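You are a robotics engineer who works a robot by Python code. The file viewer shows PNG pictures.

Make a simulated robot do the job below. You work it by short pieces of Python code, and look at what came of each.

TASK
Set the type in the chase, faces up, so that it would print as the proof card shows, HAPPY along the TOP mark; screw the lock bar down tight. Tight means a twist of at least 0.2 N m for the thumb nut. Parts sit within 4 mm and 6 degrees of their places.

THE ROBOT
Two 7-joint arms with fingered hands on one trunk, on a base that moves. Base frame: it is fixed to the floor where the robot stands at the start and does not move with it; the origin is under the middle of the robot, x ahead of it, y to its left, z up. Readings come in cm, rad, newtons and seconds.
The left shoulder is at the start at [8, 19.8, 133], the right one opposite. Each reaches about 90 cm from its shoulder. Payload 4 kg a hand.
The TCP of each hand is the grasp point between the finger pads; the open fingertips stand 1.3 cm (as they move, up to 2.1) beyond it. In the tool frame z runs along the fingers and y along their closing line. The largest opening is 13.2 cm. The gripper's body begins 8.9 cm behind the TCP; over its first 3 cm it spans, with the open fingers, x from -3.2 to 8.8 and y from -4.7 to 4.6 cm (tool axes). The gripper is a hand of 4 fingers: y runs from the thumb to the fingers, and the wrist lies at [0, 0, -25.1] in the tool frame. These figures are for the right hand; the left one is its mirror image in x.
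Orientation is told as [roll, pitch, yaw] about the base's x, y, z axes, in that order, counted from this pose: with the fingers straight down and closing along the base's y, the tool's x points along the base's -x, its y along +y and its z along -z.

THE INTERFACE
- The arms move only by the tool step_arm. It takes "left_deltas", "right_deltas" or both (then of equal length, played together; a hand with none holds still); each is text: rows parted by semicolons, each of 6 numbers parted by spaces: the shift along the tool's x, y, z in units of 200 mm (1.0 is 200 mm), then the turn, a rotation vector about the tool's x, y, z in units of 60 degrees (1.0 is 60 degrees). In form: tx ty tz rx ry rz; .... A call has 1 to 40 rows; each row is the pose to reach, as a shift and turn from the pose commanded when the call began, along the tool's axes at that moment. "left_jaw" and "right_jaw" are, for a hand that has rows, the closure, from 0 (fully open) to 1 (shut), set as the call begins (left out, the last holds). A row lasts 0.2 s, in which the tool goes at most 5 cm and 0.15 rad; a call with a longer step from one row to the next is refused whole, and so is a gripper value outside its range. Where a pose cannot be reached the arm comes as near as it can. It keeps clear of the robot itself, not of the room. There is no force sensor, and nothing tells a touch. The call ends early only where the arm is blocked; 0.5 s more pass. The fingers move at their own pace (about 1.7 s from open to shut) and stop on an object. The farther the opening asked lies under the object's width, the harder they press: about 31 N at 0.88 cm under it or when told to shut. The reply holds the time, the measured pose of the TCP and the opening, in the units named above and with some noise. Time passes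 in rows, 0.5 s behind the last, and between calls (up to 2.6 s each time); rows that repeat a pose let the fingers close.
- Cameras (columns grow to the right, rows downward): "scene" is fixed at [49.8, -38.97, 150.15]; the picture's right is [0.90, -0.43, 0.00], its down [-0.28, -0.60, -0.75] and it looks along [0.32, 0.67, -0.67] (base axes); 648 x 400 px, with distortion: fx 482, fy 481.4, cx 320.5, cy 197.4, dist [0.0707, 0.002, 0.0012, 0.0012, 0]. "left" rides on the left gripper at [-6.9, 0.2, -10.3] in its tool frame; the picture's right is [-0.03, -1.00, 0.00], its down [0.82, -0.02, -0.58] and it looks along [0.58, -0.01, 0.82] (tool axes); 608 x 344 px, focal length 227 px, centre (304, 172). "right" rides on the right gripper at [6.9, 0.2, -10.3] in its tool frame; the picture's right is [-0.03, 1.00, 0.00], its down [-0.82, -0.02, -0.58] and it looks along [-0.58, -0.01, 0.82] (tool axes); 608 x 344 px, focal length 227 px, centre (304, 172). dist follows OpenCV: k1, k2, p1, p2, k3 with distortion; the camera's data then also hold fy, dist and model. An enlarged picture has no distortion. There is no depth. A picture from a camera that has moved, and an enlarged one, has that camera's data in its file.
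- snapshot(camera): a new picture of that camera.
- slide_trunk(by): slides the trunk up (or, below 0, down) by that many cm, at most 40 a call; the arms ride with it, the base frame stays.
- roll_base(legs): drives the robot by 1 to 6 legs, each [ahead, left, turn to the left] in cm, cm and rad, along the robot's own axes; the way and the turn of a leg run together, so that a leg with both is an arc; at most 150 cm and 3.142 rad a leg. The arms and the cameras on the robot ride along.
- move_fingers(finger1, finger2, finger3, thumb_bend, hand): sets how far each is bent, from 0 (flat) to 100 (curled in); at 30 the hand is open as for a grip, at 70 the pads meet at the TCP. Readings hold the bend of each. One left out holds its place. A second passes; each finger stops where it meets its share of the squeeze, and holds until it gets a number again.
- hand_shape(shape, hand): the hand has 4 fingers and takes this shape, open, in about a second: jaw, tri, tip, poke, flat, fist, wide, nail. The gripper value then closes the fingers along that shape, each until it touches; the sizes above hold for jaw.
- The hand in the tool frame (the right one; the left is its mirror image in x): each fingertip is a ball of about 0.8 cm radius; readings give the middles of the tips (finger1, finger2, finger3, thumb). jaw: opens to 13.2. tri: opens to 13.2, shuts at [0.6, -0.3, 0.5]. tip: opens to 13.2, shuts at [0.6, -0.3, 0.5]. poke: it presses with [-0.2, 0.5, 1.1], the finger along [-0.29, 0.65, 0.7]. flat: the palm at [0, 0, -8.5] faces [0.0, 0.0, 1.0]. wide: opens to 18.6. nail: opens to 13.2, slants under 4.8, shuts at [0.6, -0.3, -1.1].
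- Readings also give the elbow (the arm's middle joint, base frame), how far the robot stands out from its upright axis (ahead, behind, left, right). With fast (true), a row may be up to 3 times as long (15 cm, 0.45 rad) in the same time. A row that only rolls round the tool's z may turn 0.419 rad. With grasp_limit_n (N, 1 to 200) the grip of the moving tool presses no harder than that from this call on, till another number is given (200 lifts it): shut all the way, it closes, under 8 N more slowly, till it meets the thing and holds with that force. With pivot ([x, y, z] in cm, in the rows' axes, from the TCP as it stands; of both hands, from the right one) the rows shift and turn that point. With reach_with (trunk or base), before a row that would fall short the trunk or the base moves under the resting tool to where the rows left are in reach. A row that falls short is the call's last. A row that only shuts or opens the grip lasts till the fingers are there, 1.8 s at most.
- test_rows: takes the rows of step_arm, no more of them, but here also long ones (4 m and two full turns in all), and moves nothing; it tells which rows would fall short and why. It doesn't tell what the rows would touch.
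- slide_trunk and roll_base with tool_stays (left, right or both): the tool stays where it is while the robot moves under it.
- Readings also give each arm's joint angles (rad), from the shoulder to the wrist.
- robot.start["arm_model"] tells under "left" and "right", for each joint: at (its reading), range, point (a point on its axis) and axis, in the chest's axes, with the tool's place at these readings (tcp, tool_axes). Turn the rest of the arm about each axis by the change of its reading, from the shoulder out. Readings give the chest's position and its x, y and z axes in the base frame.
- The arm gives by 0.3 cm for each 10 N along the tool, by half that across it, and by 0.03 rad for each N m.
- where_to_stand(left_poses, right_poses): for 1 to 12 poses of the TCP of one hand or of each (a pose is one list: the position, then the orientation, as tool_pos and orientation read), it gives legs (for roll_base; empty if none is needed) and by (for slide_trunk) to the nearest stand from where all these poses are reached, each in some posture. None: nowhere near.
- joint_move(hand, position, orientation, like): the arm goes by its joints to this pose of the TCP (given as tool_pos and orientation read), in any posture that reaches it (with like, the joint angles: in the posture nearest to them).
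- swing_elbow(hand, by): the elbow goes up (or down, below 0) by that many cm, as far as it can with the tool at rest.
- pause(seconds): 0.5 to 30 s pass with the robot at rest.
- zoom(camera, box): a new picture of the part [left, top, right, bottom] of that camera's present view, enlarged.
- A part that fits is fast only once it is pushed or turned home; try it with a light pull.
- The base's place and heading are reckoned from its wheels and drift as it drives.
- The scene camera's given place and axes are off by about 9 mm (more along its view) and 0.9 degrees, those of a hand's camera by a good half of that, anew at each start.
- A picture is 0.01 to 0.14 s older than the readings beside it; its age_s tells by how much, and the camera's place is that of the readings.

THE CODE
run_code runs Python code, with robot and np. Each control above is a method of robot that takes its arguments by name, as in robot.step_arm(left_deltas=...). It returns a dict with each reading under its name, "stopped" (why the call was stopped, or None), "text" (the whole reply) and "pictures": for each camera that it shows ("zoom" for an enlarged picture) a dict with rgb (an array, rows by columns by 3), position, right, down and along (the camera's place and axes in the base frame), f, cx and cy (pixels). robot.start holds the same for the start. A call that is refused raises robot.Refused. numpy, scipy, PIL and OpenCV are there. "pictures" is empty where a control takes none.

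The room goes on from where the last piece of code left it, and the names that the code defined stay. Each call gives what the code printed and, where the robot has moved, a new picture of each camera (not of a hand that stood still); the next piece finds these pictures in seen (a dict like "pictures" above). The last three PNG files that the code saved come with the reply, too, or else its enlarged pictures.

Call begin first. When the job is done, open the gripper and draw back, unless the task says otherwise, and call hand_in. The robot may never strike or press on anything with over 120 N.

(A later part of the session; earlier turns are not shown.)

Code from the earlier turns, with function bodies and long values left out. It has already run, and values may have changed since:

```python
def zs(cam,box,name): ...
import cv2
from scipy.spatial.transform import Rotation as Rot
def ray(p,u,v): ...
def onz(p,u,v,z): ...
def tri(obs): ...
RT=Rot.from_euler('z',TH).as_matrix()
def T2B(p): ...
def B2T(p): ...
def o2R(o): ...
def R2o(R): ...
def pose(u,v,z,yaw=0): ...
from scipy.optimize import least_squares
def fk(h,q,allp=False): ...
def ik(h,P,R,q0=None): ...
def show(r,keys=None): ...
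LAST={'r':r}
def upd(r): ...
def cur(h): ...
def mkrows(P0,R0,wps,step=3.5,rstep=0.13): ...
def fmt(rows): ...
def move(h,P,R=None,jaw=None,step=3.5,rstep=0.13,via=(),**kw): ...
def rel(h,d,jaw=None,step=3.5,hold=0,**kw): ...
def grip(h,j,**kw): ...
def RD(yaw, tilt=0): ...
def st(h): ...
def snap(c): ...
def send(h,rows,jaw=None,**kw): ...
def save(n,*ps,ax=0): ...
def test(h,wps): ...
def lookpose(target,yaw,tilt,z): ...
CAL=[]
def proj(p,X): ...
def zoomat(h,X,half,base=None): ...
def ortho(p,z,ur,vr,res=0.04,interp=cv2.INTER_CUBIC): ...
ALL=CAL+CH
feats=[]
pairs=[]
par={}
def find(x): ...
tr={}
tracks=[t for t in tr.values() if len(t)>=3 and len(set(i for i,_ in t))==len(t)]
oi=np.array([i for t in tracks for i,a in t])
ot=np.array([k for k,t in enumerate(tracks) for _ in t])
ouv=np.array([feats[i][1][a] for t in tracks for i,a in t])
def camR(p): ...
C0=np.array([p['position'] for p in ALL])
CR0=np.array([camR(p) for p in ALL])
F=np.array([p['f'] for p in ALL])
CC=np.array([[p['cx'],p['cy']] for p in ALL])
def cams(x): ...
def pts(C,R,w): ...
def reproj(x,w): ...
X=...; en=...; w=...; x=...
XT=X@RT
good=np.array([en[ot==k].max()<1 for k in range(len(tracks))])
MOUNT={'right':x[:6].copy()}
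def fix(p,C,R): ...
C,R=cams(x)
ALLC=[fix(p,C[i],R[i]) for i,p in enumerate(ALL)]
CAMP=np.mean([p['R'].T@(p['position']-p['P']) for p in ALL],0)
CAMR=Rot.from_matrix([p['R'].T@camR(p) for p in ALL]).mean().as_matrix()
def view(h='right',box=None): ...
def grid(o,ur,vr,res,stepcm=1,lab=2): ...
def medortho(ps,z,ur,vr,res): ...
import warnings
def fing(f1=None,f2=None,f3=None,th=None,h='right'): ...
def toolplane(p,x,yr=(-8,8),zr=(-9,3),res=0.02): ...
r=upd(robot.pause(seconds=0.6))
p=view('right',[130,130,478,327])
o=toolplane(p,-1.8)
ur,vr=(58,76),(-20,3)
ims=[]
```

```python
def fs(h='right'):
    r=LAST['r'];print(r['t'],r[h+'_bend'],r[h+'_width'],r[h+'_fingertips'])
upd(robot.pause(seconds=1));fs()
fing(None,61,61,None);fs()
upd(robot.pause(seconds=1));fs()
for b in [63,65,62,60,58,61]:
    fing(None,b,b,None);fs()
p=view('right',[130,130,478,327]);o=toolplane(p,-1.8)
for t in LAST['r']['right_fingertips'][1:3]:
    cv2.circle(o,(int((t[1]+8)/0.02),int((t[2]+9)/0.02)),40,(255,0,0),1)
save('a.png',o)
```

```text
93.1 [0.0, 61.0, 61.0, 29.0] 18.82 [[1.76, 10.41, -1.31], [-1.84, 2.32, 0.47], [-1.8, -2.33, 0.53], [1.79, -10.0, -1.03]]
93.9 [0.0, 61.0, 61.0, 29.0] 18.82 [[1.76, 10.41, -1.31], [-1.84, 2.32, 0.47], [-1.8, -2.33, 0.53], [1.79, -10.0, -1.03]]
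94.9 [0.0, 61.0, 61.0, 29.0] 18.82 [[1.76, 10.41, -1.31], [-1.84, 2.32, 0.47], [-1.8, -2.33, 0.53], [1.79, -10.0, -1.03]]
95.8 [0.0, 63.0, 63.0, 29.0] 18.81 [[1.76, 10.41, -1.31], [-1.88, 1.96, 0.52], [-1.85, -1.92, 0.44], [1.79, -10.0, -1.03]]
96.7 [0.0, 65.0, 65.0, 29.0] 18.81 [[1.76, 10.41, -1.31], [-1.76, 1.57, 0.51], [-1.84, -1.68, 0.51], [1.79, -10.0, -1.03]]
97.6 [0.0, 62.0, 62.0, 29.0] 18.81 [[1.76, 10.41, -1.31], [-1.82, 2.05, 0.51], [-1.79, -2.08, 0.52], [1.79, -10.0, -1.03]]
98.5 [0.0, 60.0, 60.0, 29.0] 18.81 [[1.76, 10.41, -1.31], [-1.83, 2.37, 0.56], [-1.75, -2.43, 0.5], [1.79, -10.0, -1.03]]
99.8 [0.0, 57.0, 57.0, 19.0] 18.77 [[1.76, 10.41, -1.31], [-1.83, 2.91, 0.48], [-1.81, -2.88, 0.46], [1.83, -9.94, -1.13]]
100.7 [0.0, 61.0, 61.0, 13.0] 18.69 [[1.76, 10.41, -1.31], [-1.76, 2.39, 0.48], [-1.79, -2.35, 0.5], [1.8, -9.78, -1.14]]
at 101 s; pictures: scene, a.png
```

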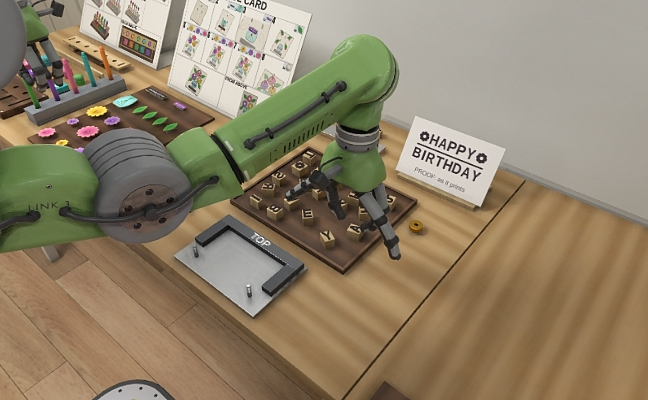

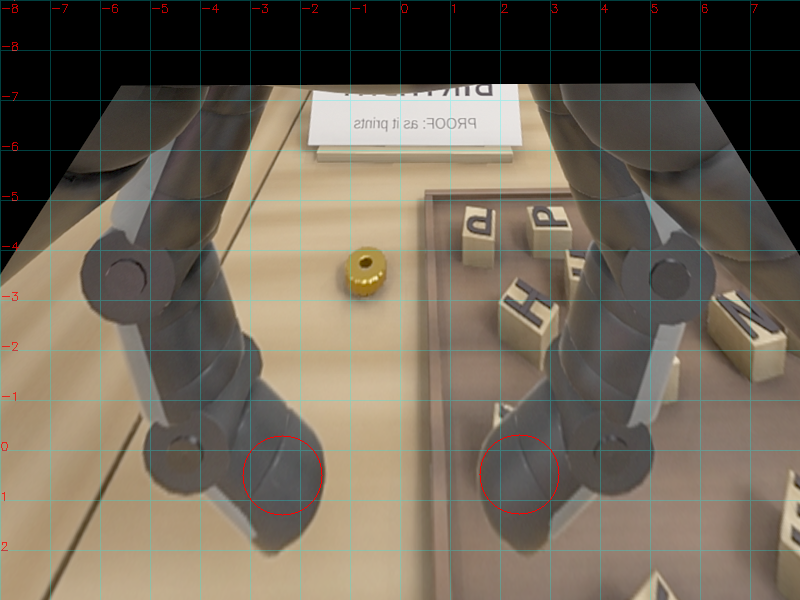

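```python
from scipy.ndimage import map_coordinates
from scipy.optimize import minimize
def px2T(x,y):return (100-y*0.03,7-x*0.03)
# name: (px,py, up direction in picture degrees ccw from right, width)
init=dict(T=(211,101,2,2.0),F1=(241,246,86,2.6),K=(389,216,90,2.0),F2=(543,200,50,2.6),P1=(802,137,1,2.0),P2=(959,149,-80,2.0),H1=(756,262,11,2.0),H2=(895,337,42,2.0),Y1=(721,396,77,2.0),D=(393,360,-50,2.0),N=(521,359,79,2.0),S=(199,428,-3,2.0),R=(228,566,-58+90,2.0),A2=(444,565,-102,2.0),E=(620,608,-47,2.0),A1=(945,524,193,2.0),Y2=(848,685,150,2.0),B=(419,706,181,2.0),I=(248,710,0,1.2))
# block angle th: direction of the letter's up, ccw from +u in the table frame
BL={n:dict(u=px2T(x,y)[0],v=px2T(x,y)[1],th=np.radians((a-90+180)%360-180),w=w,h=2.6) for n,(x,y,a,w) in init.items()}
def corners(b,grow=0):
    c,s=np.cos(b['th']),np.sin(b['th']);H=b['h']/2+grow;W=b['w']/2+grow
    return np.array([[b['u']+c*a-s*d,b['v']+s*a+c*d] for a,d in[(H,W),(H,-W),(-H,-W),(-H,W)]])
def samp(p,UV,z,img):
    X=np.c_[UV,np.full(len(UV),z)]@RT.T;uv=proj(p,X)-0.5
    ok=(uv[:,0]>1)&(uv[:,0]<img.shape[1]-2)&(uv[:,1]>1)&(uv[:,1]<img.shape[0]-2)
    return map_coordinates(img,[uv[:,1],uv[:,0]],order=1),ok
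def gray(p):
    if 'g' not in p:p['g']=p['rgb'].astype(float)@[0.5,0.5,0]
    return p['g']
def edgescore(b,ps,z,e=0.05):
    t=np.linspace(0.1,0.9,16)[:,None];s=0
    ci,co=corners(b,-e),corners(b,e)
    I_=np.vstack([ci[k]*(1-t)+ci[(k+1)%4]*t for k in range(4)]);O_=np.vstack([co[k]*(1-t)+co[(k+1)%4]*t for k in range(4)])
    for p in ps:
        a,ok=samp(p,I_,z,gray(p));c,ok2=samp(p,O_,z,gray(p))
        if ok.all() and ok2.all(): s+=np.mean(a-c)
    return s
out=[]
for n,b in BL.items():
    def f(x):return -edgescore(dict(u=x[0],v=x[1],th=x[2],w=x[3],h=x[4]),ALLC[:9],x[5])
    x0=np.array([b['u'],b['v'],b['th'],b['w'],b['h'],84.68])
    s=minimize(f,x0,method='Nelder-Mead',options=dict(initial_simplex=np.vstack([x0,x0+np.eye(6)*0.05]),xatol=1e-3,fatol=1e-2))
    print(n,s.x*[1,1,57.3,1,1,1],round(-s.fun));b.update(u=s.x[0],v=s.x[1],th=s.x[2]);out.append(s.x)
print(np.median(out,0))
def wire(p,b,z0,z1,img=None,col=(255,0,0)):
    img=p['rgb'].copy() if img is None else img;c=corners(b)
    A=proj(p,np.c_[c,[z0]*4]@RT.T)-0.5;B_=proj(p,np.c_[c,[z1]*4]@RT.T)-0.5
    for k in range(4):
        for a,d in[(A[k],A[(k+1)%4]),(B_[k],B_[(k+1)%4]),(A[k],B_[k])]:
            cv2.line(img,tuple((a*16).astype(int)),tuple((d*16).astype(int)),col,1,cv2.LINE_AA,4)
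    return img
p=zoomat('right',T2B([82,-20,83.5]),60);img=p['rgb'].copy()
for n in['Y2','A1']:wire(p,BL[n],82.6,84.65,img)
save('a.png',p,img)
```

```text
T [ 96.952   0.662 -87.669   2.001   2.547  84.754] 393
F1 [92.6   -0.242 -5.949  2.6    2.553 84.753] 571
K [93.509 -4.659 -0.243  2.009  2.545 84.765] 524
F2 [ 93.984  -9.285 -39.387   2.551   2.612  84.754] 506
P1 [ 95.858 -17.033 -88.893   2.015   2.555  84.773] 323
P2 [  95.488  -21.772 -168.863    2.022    2.569   84.751] 162
H1 [ 92.115 -15.688 -78.6     2.025   2.552  84.76 ] 361
H2 [ 89.876 -19.84  -48.478   2.027   2.546  84.766] 298
Y1 [ 88.093 -14.627 -13.788   1.998   2.55   84.751] 613
D [  89.283   -4.729 -138.371    1.361    2.838   84.855] 72
N [ 89.217  -8.63  -12.06    2.019   2.549  84.764] 577
S [ 87.141   1.009 -93.489   1.999   2.543  84.759] 507
R [ 83.024   0.14  -60.189   1.995   2.545  84.755] 427
A2 [ 83.048  -6.31  167.447   1.991   2.539  84.751] 661
E [  81.78   -11.575 -134.253    2.005    2.535   84.761] 460
A1 [ 84.263 -21.343 103.012   2.002   2.555  84.753] 270
Y2 [ 79.465 -18.421  60.253   1.997   2.538  84.748] 350
B [78.811 -5.564 90.443  2.016  2.546 84.749] 521
I [ 78.697  -0.447 -91.597   1.207   2.536  84.746] 433
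[89.217 -8.63  -0.846  2.005  2.547 84.754]
at 101 s; pictures: a.png
```

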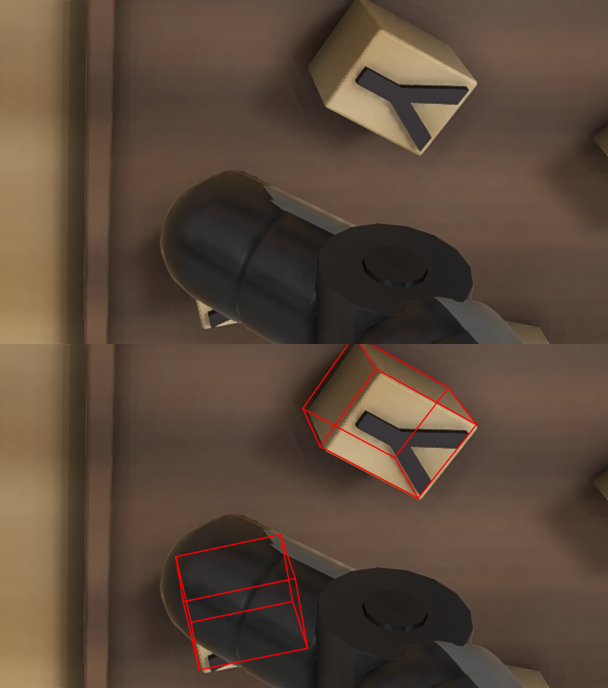

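```python
BL['D'].update(u=px2T(393,360)[0],v=px2T(393,360)[1],th=np.radians(-49));BL['F2']['th']+=np.pi/2
for b in BL.values():b['h']=2.55
ZT=84.74
def fitblock(b,ps,z=ZT,span=0.05):
    def f(x):return -edgescore(dict(b,u=x[0],v=x[1],th=x[2]),ps,z)
    x0=np.array([b['u'],b['v'],b['th']])
    s=minimize(f,x0,method='Nelder-Mead',options=dict(initial_simplex=np.vstack([x0,x0+np.eye(3)*span]),xatol=1e-3,fatol=1e-2))
    return dict(b,u=s.x[0],v=s.x[1],th=s.x[2]),-s.fun
for n in['D','F2']:
    BL[n],sc=fitblock(BL[n],ALLC[:9]);print(n,BL[n],sc)
def patch(b,p,z,half=1.7,res=0.02):
    a=np.arange(half,-half,-res);D_,A=np.meshgrid(a,a);c,s=np.cos(b['th']),np.sin(b['th'])
    X=np.stack([b['u']+c*A-s*D_,b['v']+s*A+c*D_,np.full(A.shape,z)],-1).reshape(-1,3)@RT.T
    uv=proj(p,X).reshape(A.shape+(2,)).astype(np.float32)-0.5
    o=cv2.remap(p['rgb'],uv[...,0],uv[...,1],cv2.INTER_CUBIC).astype(np.float32);o[o.sum(-1)==0]=np.nan
    return o
ims=[]
for n,b in BL.items():
    o=np.nan_to_num(np.nanmedian([patch(b,p,84.8) for p in ALLC[:9]],0)).astype(np.uint8);cv2.putText(o,n,(2,14),0,0.5,(255,0,0),1);ims.append(o)
ims.append(ims[0]*0);ims.append(ims[0]*0)
save('a.png',*[np.hstack(ims[i*7:i*7+7]) for i in range(3)])
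save('b.png',view('scene',[405,120,500,180]))
```

```text
D {'u': np.float64(89.19761026895108), 'v': np.float64(-4.7832082234648166), 'th': np.float64(-0.8585600857806246), 'w': 2.0, 'h': 2.55} 536.2246623712539
F2 {'u': np.float64(93.9912564171325), 'v': np.float64(-9.283722524063915), 'th': np.float64(0.884977135198258), 'w': 2.6, 'h': 2.55} 502.54170570731344
at 101 s; pictures: a.png, b.png
```

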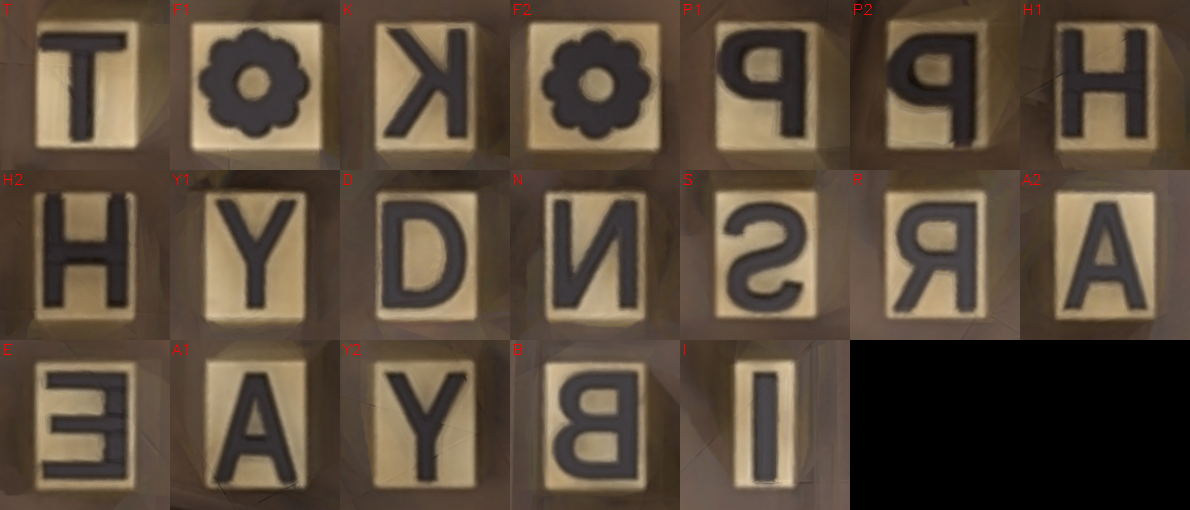

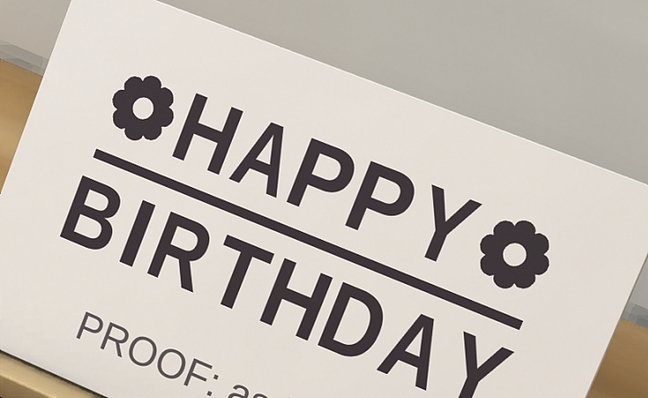

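```python
BL['D']['th']+=np.pi
ims=[]
for b2,b3 in [(42,70),(50,75),(56,66)]:
    fing(None,b2,b3,None);upd(robot.pause(seconds=1.5));fs()
    p=view('right',[130,130,478,327]);o=toolplane(p,-1.0,(-8,8),(-6,3))
    ims.append(o)
save('a.png',*ims)
def fitline(ps,z,a,b,n=24,rng=0.3,sign=0,ch=None):
    # strongest edge near segment a-b (table coords), returns per-view offsets at both ends
    a=np.array(a,float);b=np.array(b,float);d=(b-a)/np.linalg.norm(b-a);nn=np.array([-d[1],d[0]]);t=np.linspace(0,1,n);s=np.arange(-rng,rng,0.01);res=[]
    for p in ps:
        UV=(a+t[:,None,None]*(b-a)+s[None,:,None]*nn).reshape(-1,2);g,ok=samp(p,UV,z,gray(p))
        if not ok.all():continue
        g=g.reshape(n,-1);from scipy.ndimage import gaussian_filter1d as gf
        gr=gf(g,3,axis=1,order=1);gr=np.abs(gr) if sign==0 else gr*sign
        k=s[gr.argmax(1)];c=np.polyfit(t,k,1)
        for _ in range(3):
            r_=np.abs(np.polyval(c,t)-k);c=np.polyfit(t,k,1,w=1/(0.02+r_))
        res.append(np.r_[a+nn*c[1],b+nn*(c[0]+c[1]),gr.max(1).mean()])
    return np.array(res)
CHV=ALLC[9:]
print('top inner');print(fitline(CHV,83.94,(70.33,-2.5),(70.08,-15)))
print('left inner');print(fitline(CHV,83.94,(69.5,-1.05),(64.6,-0.97)))
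print('right inner');print(fitline(CHV,83.94,(69.5,-16.5),(64.3,-16.42)))
print('left end');print(fitline(CHV,83.94,(64.17,1),(64.13,-0.7)))
print('right end');print(fitline(CHV,83.94,(63.85,-16.7),(63.81,-18.4)))
```

```text
103.1 [0.0, 42.0, 70.0, 13.0] 18.69 [[1.76, 10.41, -1.31], [-1.77, 5.35, 0.48], [-1.81, -0.77, 0.5], [1.8, -9.78, -1.14]]
105.5 [0.0, 50.0, 75.0, 13.0] 18.69 [[1.76, 10.41, -1.31], [-1.77, 4.13, 0.45], [-1.83, 0.05, -0.04], [1.8, -9.78, -1.14]]
107.9 [0.0, 56.0, 66.0, 13.0] 18.69 [[1.76, 10.41, -1.31], [-1.75, 3.22, 0.54], [-1.88, -1.46, 0.57], [1.8, -9.78, -1.14]]
top inner
[[ 70.413  -2.502  70.158 -15.002   9.719]
 [ 70.392  -2.501  70.163 -15.002  10.753]
 [ 70.243  -2.498  70.008 -14.999   9.83 ]
 [ 70.354  -2.5    70.146 -15.001   6.808]
 [ 70.341  -2.5    70.125 -15.001   4.222]
 [ 70.376  -2.501  70.136 -15.001   3.531]
 [ 70.276  -2.499  70.034 -14.999   4.815]]
left inner
[[69.501 -1.014 64.601 -0.922  8.458]
 [69.501 -1.011 64.6   -0.94   6.599]
 [69.5   -1.041 64.6   -0.992  3.71 ]
 [69.5   -1.044 64.6   -0.959  3.544]
 [69.501 -1.018 64.601 -0.926  3.22 ]
 [69.5   -1.063 64.6   -0.973  4.513]
 [69.5   -1.038 64.6   -0.967  4.058]]
right inner
[[ 69.499 -16.533  64.299 -16.455   6.604]
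 [ 69.501 -16.448  64.301 -16.35    7.697]
 [ 69.499 -16.56   64.299 -16.471   8.188]
 [ 69.499 -16.547  64.3   -16.441   4.714]
 [ 69.499 -16.545  64.299 -16.456   2.132]
 [ 69.501 -16.457  64.301 -16.387   2.61 ]
 [ 69.5   -16.485  64.299 -16.464   3.749]]
left end
[[64.217  0.999 64.149 -0.7   11.389]
 [64.146  1.001 64.14  -0.7   10.315]
 [64.119  1.001 64.118 -0.7    7.982]
 [64.006  1.004 63.84  -0.693  6.379]
 [64.108  1.001 64.082 -0.699  8.054]
 [64.188  1.    64.156 -0.701  2.394]
 [64.146  1.001 64.118 -0.7    7.983]]
right end
[[ 63.836 -16.7    63.774 -18.399   9.557]
 [ 63.826 -16.699  63.798 -18.4     6.783]
 [ 63.813 -16.699  63.81  -18.4     1.811]
 [ 63.77  -16.698  63.763 -18.399   2.941]
 [ 63.852 -16.7    63.648 -18.396   3.465]
 [ 63.796 -16.699  63.772 -18.399   5.51 ]]
at 108 s; pictures: scene, a.png
```

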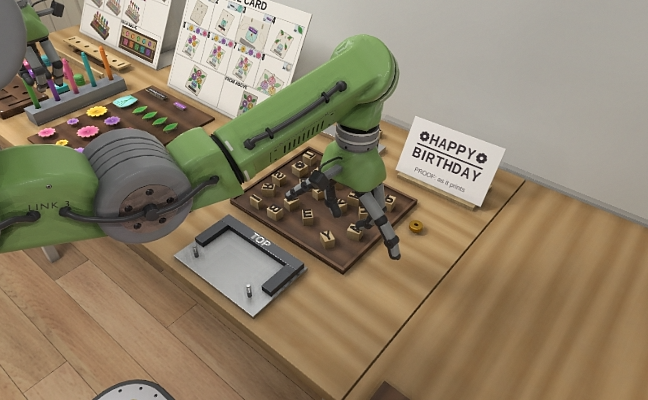

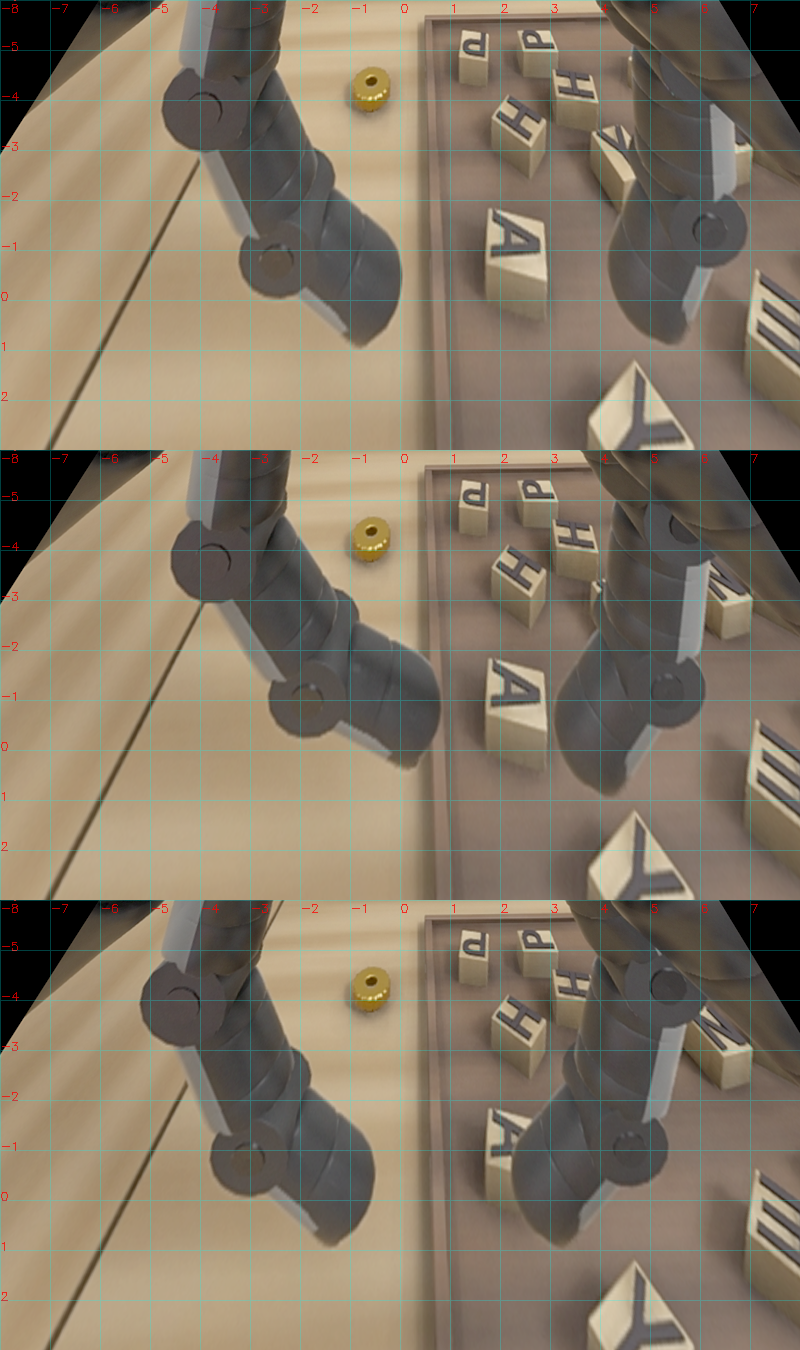

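```python
CHS=dict(u=70.24,v=-8.785,th=-0.0188)
def C2T(a,b,z=None,ch=None):
    ch=ch or CHS;c,s=np.cos(ch['th']),np.sin(ch['th']);p=[ch['u']+c*a-s*b,ch['v']+s*a+c*b]
    return np.array(p if z is None else p+[z])
def T2C(u,v,ch=None):
    ch=ch or CHS;c,s=np.cos(ch['th']),np.sin(ch['th']);du,dv=u-ch['u'],v-ch['v'];return np.array([c*du+s*dv,-s*du+c*dv])
BT=np.array([0,15,30,42,50,56,61,66,70,75])
TIP=np.array([[10.4,-1.3],[9,-.25],[7.4,.5],[5.4,.5],[4.1,.5],[3.15,.5],[2.3,.5],[1.46,.5],[.8,.5],[-.05,0]])
DIP=np.array([[9.2,-3],[8.3,-2.2],[7.4,-1.6],[6.2,-1.4],[5.35,-1.2],[4.6,-1.05],[3.9,-.9],[3.05,-.85],[2.5,-.8],[1.85,-.95]])
PIP=np.array([[7.1,-5.5],[6.8,-5],[6.3,-4.7],[5.9,-4.6],[5.6,-4.4],[5.35,-4.3],[4.95,-4.07],[4.35,-3.9],[3.9,-3.8],[3.75,-3.8]])
def ip(T,b):return np.array([np.interp(b,BT,T[:,0]),np.interp(b,BT,T[:,1])])
def fpts(bends):
    out=[]
    for (x,sg),b in zip([(1.8,1),(-1.8,1),(-1.8,-1),(1.8,-1)],bends):
        a,d,p=ip(TIP,b),ip(DIP,b),ip(PIP,b);L=np.vstack([np.linspace(a,d,10),np.linspace(d,p,8)])
        out.append(np.c_[np.full(len(L),x),sg*L[:,0],L[:,1]])
    return out
PIN=np.array([-1.8,0,0.5]);TILT=0.17
def pinpose(u,v,z,yaw,tilt=TILT,pin=PIN):
    R=RD(yaw,tilt);return T2B([u,v,z])-R@pin,R
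def boxdist(X,b,z0,z1):
    c,s=np.cos(b['th']),np.sin(b['th']);du,dv=X[:,0]-b['u'],X[:,1]-b['v']
    q=np.c_[np.abs(c*du+s*dv)-b['h']/2,np.abs(-s*du+c*dv)-b['w']/2,np.abs(X[:,2]-(z0+z1)/2)-(z1-z0)/2]
    return (np.linalg.norm(np.maximum(q,0),axis=1)+np.minimum(q.max(1),0)).min()
def clear(P,R,bends,skip=()):
    X=(np.vstack(fpts(bends))@R.T+P)@RT
    d={n:boxdist(X,b,82.6,b.get('zt',ZT)+0.03)-0.82 for n,b in BL.items() if n not in skip}
    return [(n,round(float(x),2)) for n,x in sorted(d.items(),key=lambda a:a[1])[:2]]
gone=[]
for n in ['F2','H2','A1','P2','P1','Y2','T','F1','B','I','R','H1','Y1','A2','D']:
    b=BL[n];gone.append(n);s=n
    for k in (-1,1):
        yaw=(b['th']+k*np.pi/2+2.2)%(2*np.pi)-2.2
        P,R=pinpose(b['u'],b['v'],84.3,yaw)
        s+='  | yaw %.2f '%yaw+str(clear(P,R,(0,60,60,0),gone))
    print(s)
ur,vr=(90,120),(-40,30)
p=CAL[4];save('a.png',grid(ortho(ALLC[0],82.2,(95,122),(-36,20),0.05),(95,122),(-36,20),0.05))
print(fitline(ALLC[:9],83.2,(80,-23.3),(95,-23.6),rng=0.8))
```

```text
F2  | yaw -0.69 [('K', 0.97), ('T', 1.1)]  | yaw 2.46 [('K', 0.76), ('H2', 1.09)]
H2  | yaw 3.87 [('Y1', 0.97), ('P2', 1.41)]  | yaw 0.72 [('Y1', 0.66), ('P2', 1.04)]
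A1  | yaw 0.23 [('E', 1.56), ('Y2', 1.89)]  | yaw 3.37 [('Y2', 1.54), ('E', 1.88)]
P2  | yaw 1.77 [('P1', 2.36), ('H1', 4.4)]  | yaw -1.38 [('P1', 2.36), ('Y2', 4.15)]
P1  | yaw 3.16 [('H1', 2.03), ('K', 3.81)]  | yaw 0.02 [('K', 1.36), ('H1', 2.03)]
Y2  | yaw -0.52 [('A2', 1.22), ('E', 1.25)]  | yaw 2.62 [('E', 1.07), ('N', 1.73)]
T  | yaw 3.18 [('K', 1.47), ('F1', 2.49)]  | yaw 0.04 [('K', 1.82), ('F1', 2.5)]
F1  | yaw -1.67 [('S', 0.2), ('R', 2.26)]  | yaw 1.47 [('S', 0.21), ('R', 1.48)]
B  | yaw 0.01 [('I', -0.25), ('E', 1.67)]  | yaw 3.15 [('I', -0.25), ('E', 1.99)]
I  | yaw 3.11 [('E', 1.09), ('R', 2.22)]  | yaw -0.03 [('R', 2.22), ('A2', 2.55)]
R  | yaw 3.66 [('N', 1.23), ('A2', 1.52)]  | yaw 0.52 [('S', 1.73), ('A2', 1.83)]
H1  | yaw 3.34 [('K', 1.09), ('Y1', 1.35)]  | yaw 0.20 [('Y1', 1.35), ('N', 1.59)]
Y1  | yaw -1.81 [('E', 1.66), ('A2', 3.13)]  | yaw 1.33 [('E', 1.43), ('N', 4.31)]
A2  | yaw 1.35 [('N', 0.72), ('D', 1.43)]  | yaw -1.79 [('N', 0.71), ('K', 1.09)]
D  | yaw 0.71 [('N', 0.25), ('S', 0.8)]  | yaw 3.85 [('N', 0.04), ('K', 0.91)]
[[ 79.991 -23.774  94.994 -23.917   1.307]
 [ 79.989 -23.871  94.988 -24.177   1.837]
 [ 79.991 -23.768  94.992 -24.024   1.432]]
at 108 s; pictures: a.png
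```

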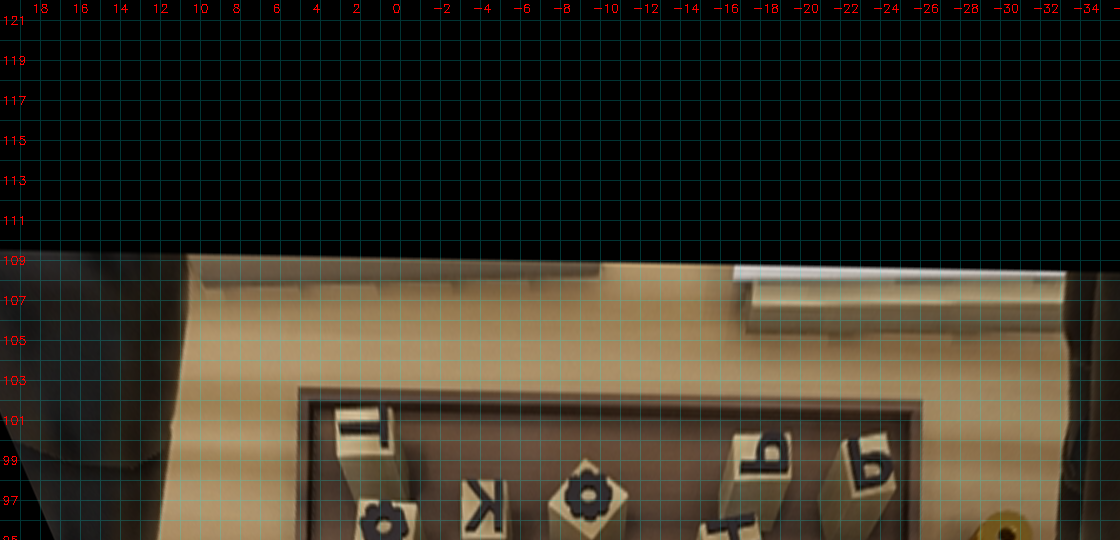

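```python
from scipy.ndimage import gaussian_filter
BL0={n:dict(b) for n,b in BL.items()}
TPL={}
def tgrid(b,res=0.04,inset=0.06):
    a=np.arange(-b['h']/2+inset,b['h']/2-inset+1e-6,res);a-=a.mean();d=np.arange(-b['w']/2+inset,b['w']/2-inset+1e-6,res);d-=d.mean()
    A,D_=np.meshgrid(a,d,indexing='ij');return A.ravel(),D_.ravel()
def tsamp(b,p,z,G):
    c,s=np.cos(b['th']),np.sin(b['th']);A,D_=G
    return samp(p,np.c_[b['u']+c*A-s*D_,b['v']+s*A+c*D_],z,gray(p))
def nrm(g):g=g-g.mean();return g/(np.linalg.norm(g)+1e-9)
def mktpl(n,ps,z):
    b=BL[n];G=tgrid(b);L=[nrm(g) for g,ok in (tsamp(b,p,z,G) for p in ps) if ok.all()]
    T_=nrm(np.median(L,0));return G,T_,np.mean([l@T_ for l in L])
for z in[84.72,84.76,84.8,84.84,84.88]:print(z,np.mean([mktpl(n,ALLC[:9],z)[2] for n in BL]))
DG=0.06
for n in BL:TPL[n]=mktpl(n,ALLC[:9],ZT+DG)[:2];BL[n]['zt']=ZT
def track(n,p,b=None,zt=None,search=0.0,tsearch=0.0,fitz=False):
    ps=p if isinstance(p,list) else [p]
    b=dict(b or BL[n]);zt=b['zt'] if zt is None else zt;G,T_=TPL[n]
    def f(x):
        bb=dict(b,u=x[0],v=x[1],th=x[2]);return -np.mean([nrm(tsamp(bb,q,(x[3] if fitz else zt)+DG,G)[0])@T_ for q in ps])
    x0=np.array([b['u'],b['v'],b['th']]+([zt] if fitz else []))
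    if search:
        g=np.arange(-search,search+1e-6,0.15);ts=np.arange(-tsearch,tsearch+1e-6,0.12) if tsearch else [0]
        x0=min((x0+np.r_[a,d,t,[0]*fitz] for a in g for d in g for t in ts),key=f)
    s=minimize(f,x0,method='Nelder-Mead',options=dict(initial_simplex=np.vstack([x0,x0+np.eye(len(x0))*0.06]),xatol=2e-3,fatol=1e-5))
    return dict(b,u=s.x[0],v=s.x[1],th=s.x[2],zt=s.x[3] if fitz else zt,sc=-s.fun)
def pb(b):return 'u %.2f v %.2f th %.1f zt %.2f sc %.2f'%(b['u'],b['v'],np.degrees(b['th']),b['zt'],b.get('sc',0))
def yawof(R):
    y=RT.T@R[:,1];return (np.arctan2(-y[0],y[1])+2.3)%(2*np.pi)-2.3
def pinof(p,pin=PIN):return B2T(p['P']+p['R']@pin)
ZB=[190,108,418,237]
def look(box=ZB):return view('right',box)
def travel(u,v,z,yaw,tilt=TILT,pin=PIN,y0=None,dry=False,zmid=None):
    # straight line of the pinch point, yaw interpolated inside the joint's range
    P0,R0=cur('right');a=B2T(P0+R0@pin);y0=YAW[0] if y0 is None else y0
    t0=np.arcsin(np.clip(R0[2,0],-1,1));b=np.array([u,v,z]);n=int(max(1,np.ceil(abs(yaw-y0)/0.14),np.ceil(np.linalg.norm(b-a)/3.5),np.ceil(abs(tilt-t0)/0.1)))
    wps=[pinpose(*(a+(b-a)*s),y0+(yaw-y0)*s,t0+(tilt-t0)*s,pin) for s in np.arange(1,n+1)/n]
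    if dry:return test('right',wps)
    for i in range(0,n,30):
        P0,R0=cur('right');send('right',mkrows(P0,R0,wps[i:i+30],step=4.9,rstep=0.149))
    YAW[0]=yaw
    p,rr=cur('right');e=np.linalg.norm(p-wps[-1][0]);er=np.linalg.norm(Rot.from_matrix(rr@wps[-1][1].T).as_rotvec())
    if e>0.6 or er>0.03:raise RuntimeError('travel fell short %.2f %.3f'%(e,er))
def goto(p,P,R,step=1.5,via=()):
    # relative move from the pose at which picture p was taken
    return send('right',mkrows(p['P'],p['R'],list(via)+[(P,R)],step,0.1))
YAW=[0.0]
fing(0,58,58,0)
upd(robot.slide_trunk(by=-4))
b=BL['F2'];print(travel(b['u'],b['v'],90,-0.69,dry=True))
travel(b['u'],b['v'],90,-0.69);st('right');fs()
p=look();print(pinof(p),yawof(p['R']))
img=p['rgb'].copy()
for n in ['F2','K','N']:
    t=track(n,p);print(n,pb(BL[n]),'|',pb(t));wire(p,t,82.73,84.74,img)
save('a.png',img)
```

```text
84.72 0.9376573895227264
84.76 0.9574136575435576
84.8 0.9708804422763546
84.84 0.9761743604492888
84.88 0.9713654080092919
every row is in reach
right T [92.65  -7.881 90.68 ] rpy [-0.008  0.181 -0.69 ] w 18.89 q [-0.059, 0.609, 0.494, 0.609, 2.393, 2.342, 1.47]
111.8 [0.0, 57.0, 57.0, 23.0] 18.89 [[1.76, 10.41, -1.31], [-1.75, 3.05, 0.51], [-1.81, -2.82, 0.58], [1.85, -10.0, -1.15]]
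[93.945 -8.878 89.856] -0.6855321186716212
F2 u 93.99 v -9.28 th 50.7 zt 84.74 sc 0.00 | u 93.94 v -9.33 th 50.4 zt 84.74 sc 0.98
K u 93.51 v -4.66 th -0.2 zt 84.74 sc 0.00 | u 93.50 v -4.72 th 1.1 zt 84.74 sc 0.25
N u 89.22 v -8.63 th -12.1 zt 84.74 sc 0.00 | u 89.17 v -8.62 th -15.3 zt 84.74 sc 0.28
at 112 s; pictures: scene, right, left, a.png
```

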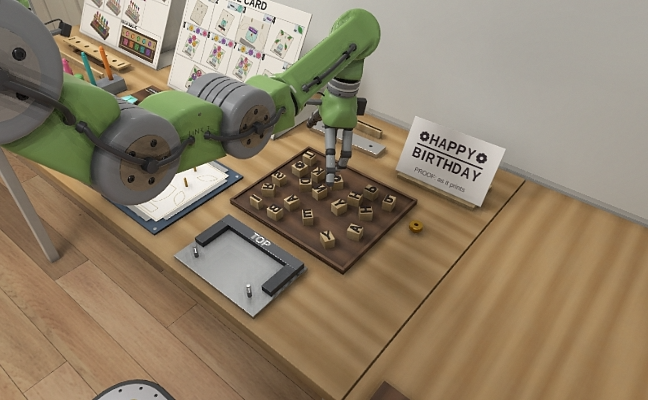

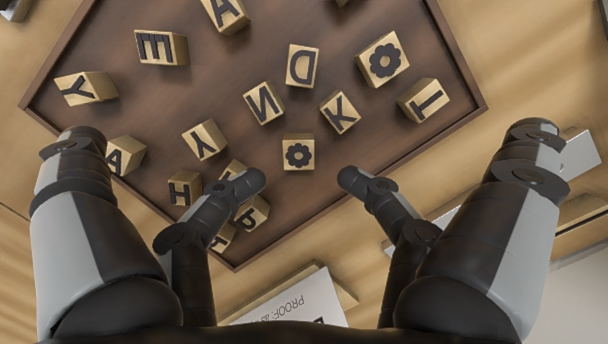

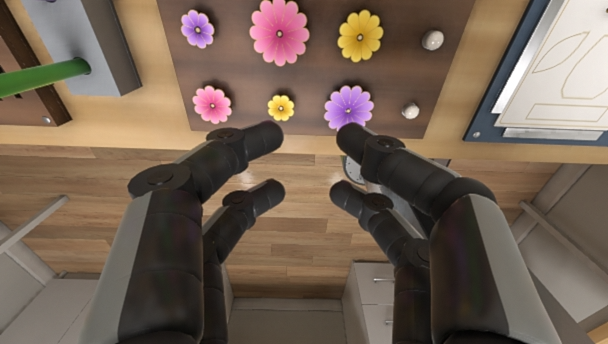

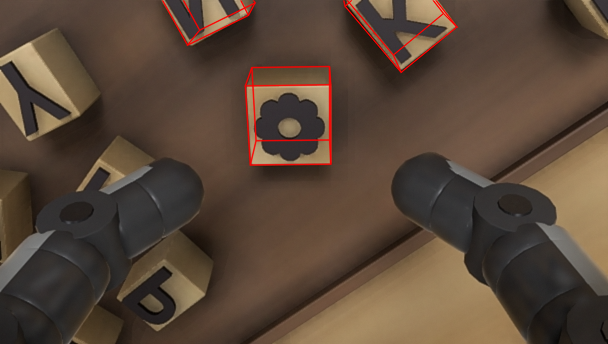

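```python
DG=0.10
for n in BL:TPL[n]=mktpl(n,ALLC[:9],ZT+DG)[:2]
def wrapnear(a,ref,per=np.pi):return ref+(a-ref+per/2)%per-per/2
def approach(n,zs=(86.6,84.3),off=0.0,bend=59,tilt=TILT,verbose=True):
    if bend:fing(None,bend,bend,None)
    for z in list(zs)+[None]:
        p=look();b=track(n,p,search=0.3);BL[n]=b
        assert b['sc']>0.85,pb(b)
        yaw=wrapnear(b['th']+np.pi/2,YAW[0]);pin=pinof(p)
        e=RD(yaw).T@T2B(pin-[b['u'],b['v'],0]);
        if verbose:print(n,pb(b),'pinch off x %.2f y %.2f z %.2f yawerr %.1f'%(e[0],e[1],pin[2],np.degrees(yawof(p['R'])-yaw)))
        if z is None:
            if abs(e[0])<0.07 and abs(e[1]-off)<0.09 and abs(pin[2]-zs[-1])<0.1:break
            z=zs[-1]
        P,R=pinpose(b['u'],b['v'],z,yaw,tilt);P=P+R[:,1]*off;YAW[0]=yaw
        via=[(P+[0,0,pin[2]-z],R)] if pin[2]-z>0.5 else []
        goto(p,P,R,via=via)
    return look()
p=approach('F2');print(pinof(p));fs();print(LAST['r']['right_elbow'])
save('a.png',p);save('b.png',view('scene',[280,140,390,210]))
```

```text
F2 u 93.84 v -9.35 th 50.6 zt 84.74 sc 0.98 pinch off x 0.21 y 0.30 z 89.84 yawerr 0.1
F2 u 93.83 v -9.18 th 50.5 zt 84.74 sc 0.97 pinch off x -0.20 y -0.09 z 86.60 yawerr 0.3
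F2 u 93.93 v -9.30 th 50.2 zt 84.74 sc 0.96 pinch off x 0.15 y -0.10 z 84.30 yawerr -0.0
[94.012 -9.367 84.165]
116.0 [0.0, 59.0, 59.0, 24.0] 18.88 [[1.76, 10.41, -1.31], [-1.81, 2.63, 0.49], [-1.8, -2.64, 0.45], [1.85, -10.0, -1.15]]
[64.22, 16.71, 112.96]
at 116 s; pictures: scene, right, a.png, b.png
```

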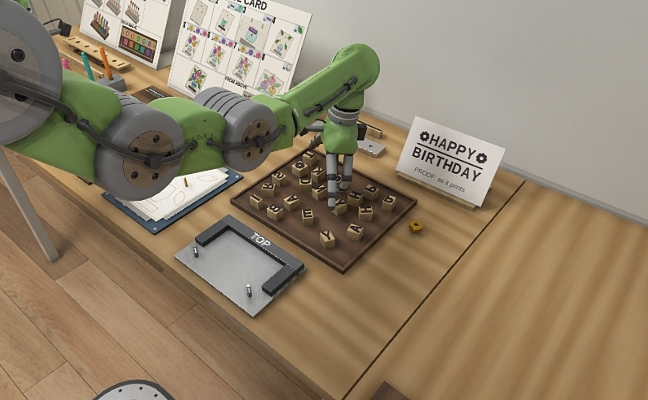

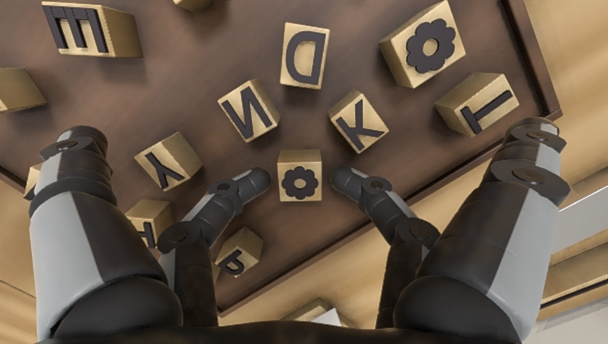

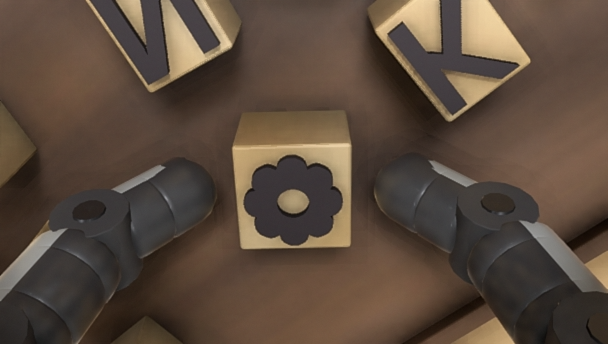

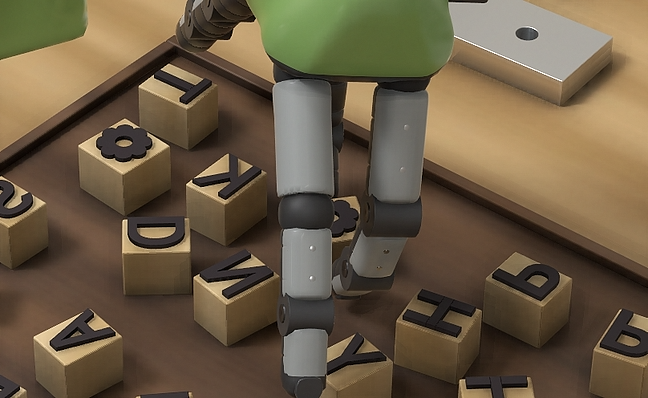

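```python
def relinfo(n,p):
    b=track(n,p,search=0.15);yaw=wrapnear(b['th']+np.pi/2,YAW[0]);pin=pinof(p);e=RD(yaw).T@T2B(pin-[b['u'],b['v'],0])
    print(n,pb(b),'pin',pin,'off x %.3f y %.3f yawerr %.2f'%(e[0],e[1],np.degrees(yawof(p['R'])-yaw)))
for i in range(3):
    relinfo('F2',look());upd(robot.pause(seconds=0.5))
for d in [(0,0,0.1),(0.1,0,0),(0.1,0,0),(-0.1,0,0),(-0.1,0,0),(0,0.05,0),(0,-0.05,0)]:
    rel('right',T2B(d));print(d);relinfo('F2',look());upd(robot.pause(seconds=0.6));relinfo('F2',look())
```

```text
F2 u 93.82 v -9.23 th 50.0 zt 84.74 sc 0.96 pin [94.012 -9.367 84.165] off x -0.236 y 0.015 yawerr 0.14
F2 u 93.85 v -9.22 th 50.2 zt 84.74 sc 0.96 pin [94.003 -9.363 84.155] off x -0.207 y -0.011 yawerr -0.03
F2 u 93.84 v -9.23 th 50.3 zt 84.74 sc 0.96 pin [93.99  -9.368 84.155] off x -0.203 y -0.012 yawerr -0.17
(0, 0, 0.1)
F2 u 93.88 v -9.21 th 50.3 zt 84.74 sc 0.96 pin [93.94  -9.23  84.418] off x -0.059 y 0.018 yawerr -0.12
F2 u 93.88 v -9.22 th 50.2 zt 84.74 sc 0.96 pin [93.95  -9.234 84.428] off x -0.058 y 0.032 yawerr 0.00
(0.1, 0, 0)
F2 u 93.92 v -9.46 th 50.3 zt 84.74 sc 0.96 pin [94.031 -9.478 84.478] off x -0.093 y 0.055 yawerr -0.04
F2 u 93.92 v -9.46 th 50.2 zt 84.74 sc 0.96 pin [94.031 -9.478 84.468] off x -0.094 y 0.054 yawerr 0.05
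(0.1, 0, 0)
F2 u 93.93 v -9.46 th 50.2 zt 84.74 sc 0.96 pin [94.031 -9.478 84.468] off x -0.093 y 0.053 yawerr 0.02
F2 u 93.93 v -9.46 th 50.2 zt 84.74 sc 0.96 pin [94.031 -9.478 84.468] off x -0.093 y 0.053 yawerr 0.01
(-0.1, 0, 0)
F2 u 93.92 v -9.46 th 50.2 zt 84.74 sc 0.96 pin [94.031 -9.478 84.468] off x -0.095 y 0.054 yawerr 0.03
F2 u 93.92 v -9.46 th 50.2 zt 84.74 sc 0.96 pin [94.031 -9.478 84.468] off x -0.093 y 0.053 yawerr 0.07
(-0.1, 0, 0)
F2 u 93.97 v -9.35 th 50.2 zt 84.74 sc 0.96 pin [93.965 -9.387 84.406] off x -0.023 y -0.035 yawerr -0.01
F2 u 93.95 v -9.34 th 50.2 zt 84.74 sc 0.96 pin [93.987 -9.386 84.425] off x -0.058 y -0.011 yawerr -0.01
(0, 0.05, 0)
F2 u 93.93 v -9.31 th 50.2 zt 84.74 sc 0.96 pin [93.966 -9.334 84.425] off x -0.040 y 0.005 yawerr -0.04
F2 u 93.95 v -9.35 th 50.3 zt 84.74 sc 0.96 pin [93.967 -9.333 84.435] off x -0.008 y 0.026 yawerr -0.14
(0, -0.05, 0)
F2 u 93.83 v -9.26 th 50.2 zt 84.74 sc 0.96 pin [93.896 -9.328 84.288] off x -0.094 y -0.009 yawerr -0.10
F2 u 93.88 v -9.24 th 50.1 zt 84.74 sc 0.96 pin [93.899 -9.329 84.289] off x -0.068 y -0.060 yawerr -0.00
at 125 s; pictures: scene, 247_zoom.png, 249_zoom.png, 251_zoom.png
```

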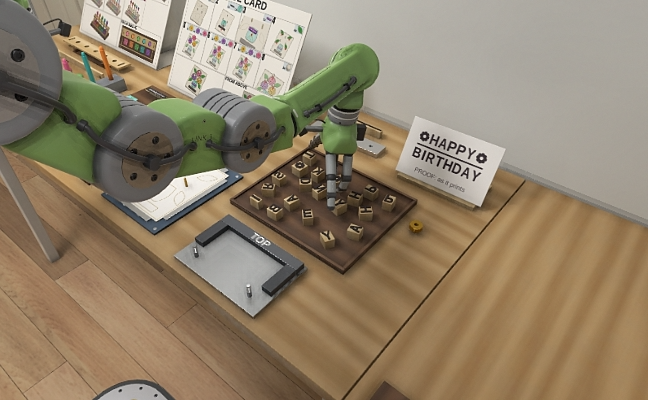

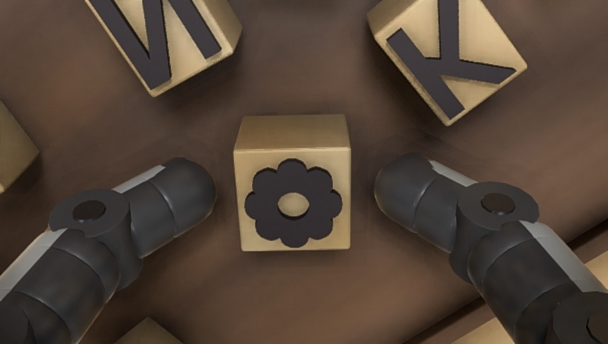

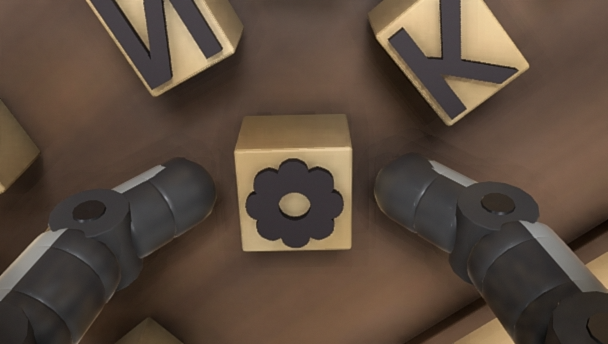

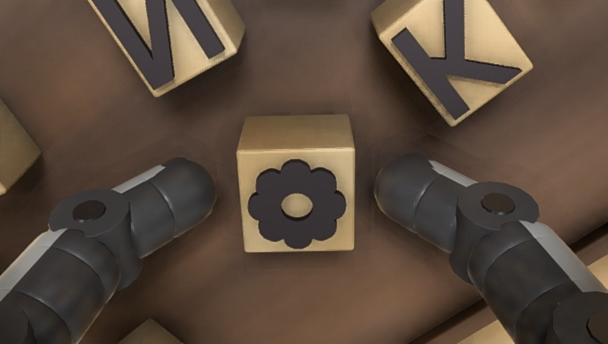

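```python
send('right',[np.zeros(6)],grasp_limit_n=14)
def inhand(n,p,guess=None):
    pin=pinof(p);yaw=yawof(p['R'])
    g=guess or dict(BL[n],u=pin[0],v=pin[1],th=yaw+HOLD['dth'],zt=pin[2]+HOLD['dz'])
    b=track(n,p,g,fitz=True)
    e=RD(yaw).T@T2B([b['u']-pin[0],b['v']-pin[1],0])
    print(n,'in hand:',pb(b),'dx %.2f dy %.2f dz %.2f dth %.1f'%(e[0],e[1],b['zt']-pin[2],np.degrees(wrapnear(b['th']-yaw-np.pi/2,0))))
    return b
p=look();b=track('F2',p);HOLD=dict(dth=b['th']-yawof(p['R']),dz=0.42);inhand('F2',p)
fing(None,70,70,None);fs();upd(robot.pause(seconds=0.5));fs()
p1=look();inhand('F2',p1)
rel('right',[0,0,3.5],step=1.0);fs()
p2=look();inhand('F2',p2)
save('a.png',p1,p2);save('b.png',view('scene',[280,130,390,200]))
```

```text
F2 in hand: u 93.90 v -9.25 th 50.2 zt 84.71 sc 0.96 dx 0.05 dy 0.06 dz 0.42 dth 0.0
126.4 [0.0, 63.0, 63.0, 26.0] 18.88 [[1.76, 10.41, -1.31], [-1.78, 1.88, 0.88], [-1.74, -1.84, 0.86], [1.85, -10.0, -1.15]]
126.9 [0.0, 63.0, 63.0, 27.0] 18.88 [[1.76, 10.41, -1.31], [-1.78, 1.88, 0.88], [-1.74, -1.84, 0.86], [1.85, -10.0, -1.15]]
F2 in hand: u 93.86 v -9.30 th 50.3 zt 84.71 sc 0.96 dx 0.06 dy -0.01 dz 0.39 dth 0.1
128.1 [0.0, 63.0, 63.0, 27.0] 18.88 [[1.76, 10.41, -1.31], [-1.78, 1.88, 0.88], [-1.74, -1.84, 0.86], [1.85, -10.0, -1.15]]
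F2 in hand: u 93.67 v -9.11 th 50.4 zt 88.37 sc 0.96 dx 0.09 dy 0.00 dz 0.43 dth 0.2
at 128 s; pictures: scene, right, a.png, b.png
```

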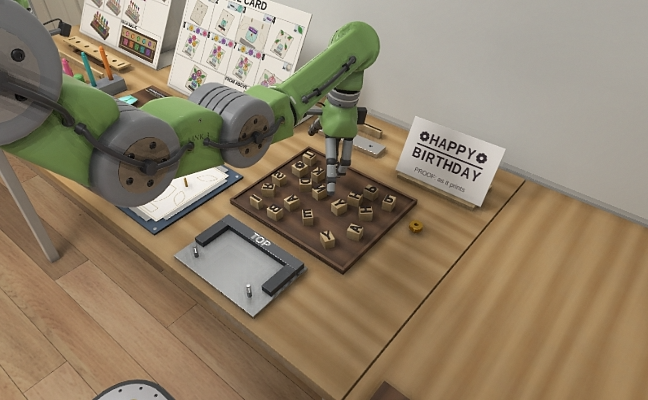

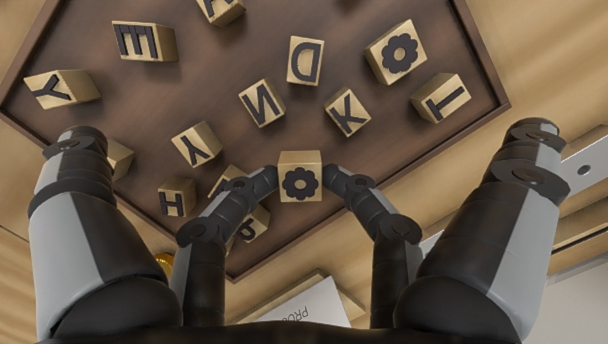

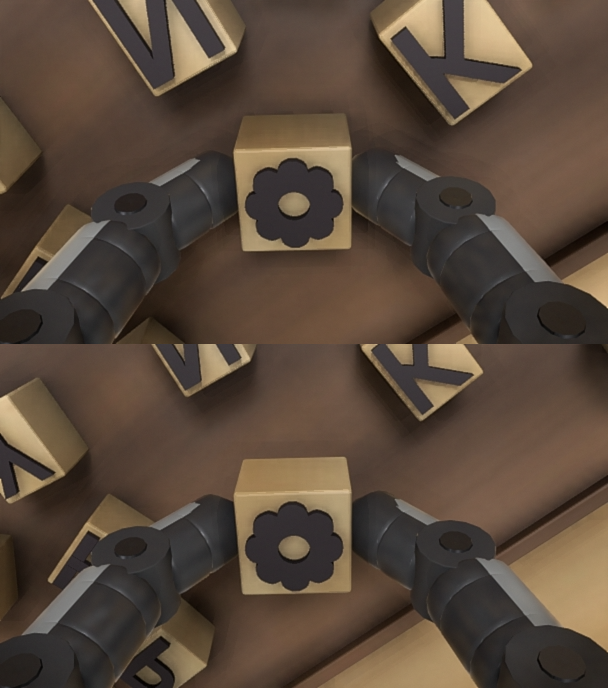

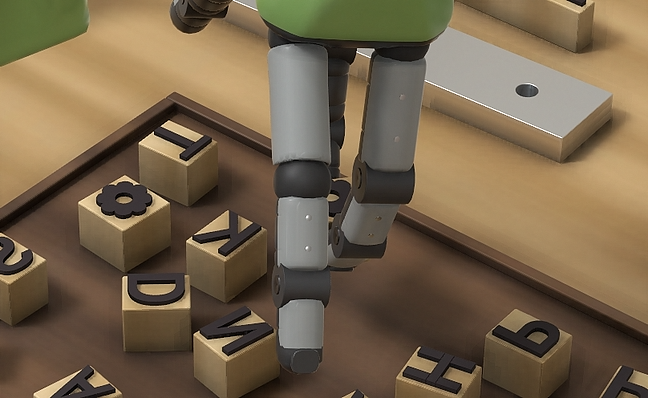

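```python
YC=-np.pi/2+CHS['th']
tgt=C2T(-2.6-1.275,-7.73+1.3+0.5)
pin=pinof(p2)
travel(pin[0],pin[1],89.5,YAW[0])
print(travel(tgt[0],tgt[1],88.5,YC,dry=True))
travel(tgt[0],tgt[1],88.5,YC);st('right')
p=look();b=inhand('F2',p);print(T2C(b['u'],b['v']))
pw=view('right',[122,40,486,246])
save('a.png',pw,p)
```

```text
every row is in reach
right T [ 66.512 -12.982  89.05 ] rpy [ 0.001  0.173 -1.587] w 18.88 q [0.127, -0.635, 0.899, 1.716, 2.234, 2.639, 2.005]
F2 in hand: u 66.36 v -14.42 th -0.6 zt 88.86 sc 0.97 dx 0.13 dy 0.01 dz 0.50 dth 0.3
[-3.778 -5.705]
at 131 s; pictures: scene, right, a.png
```

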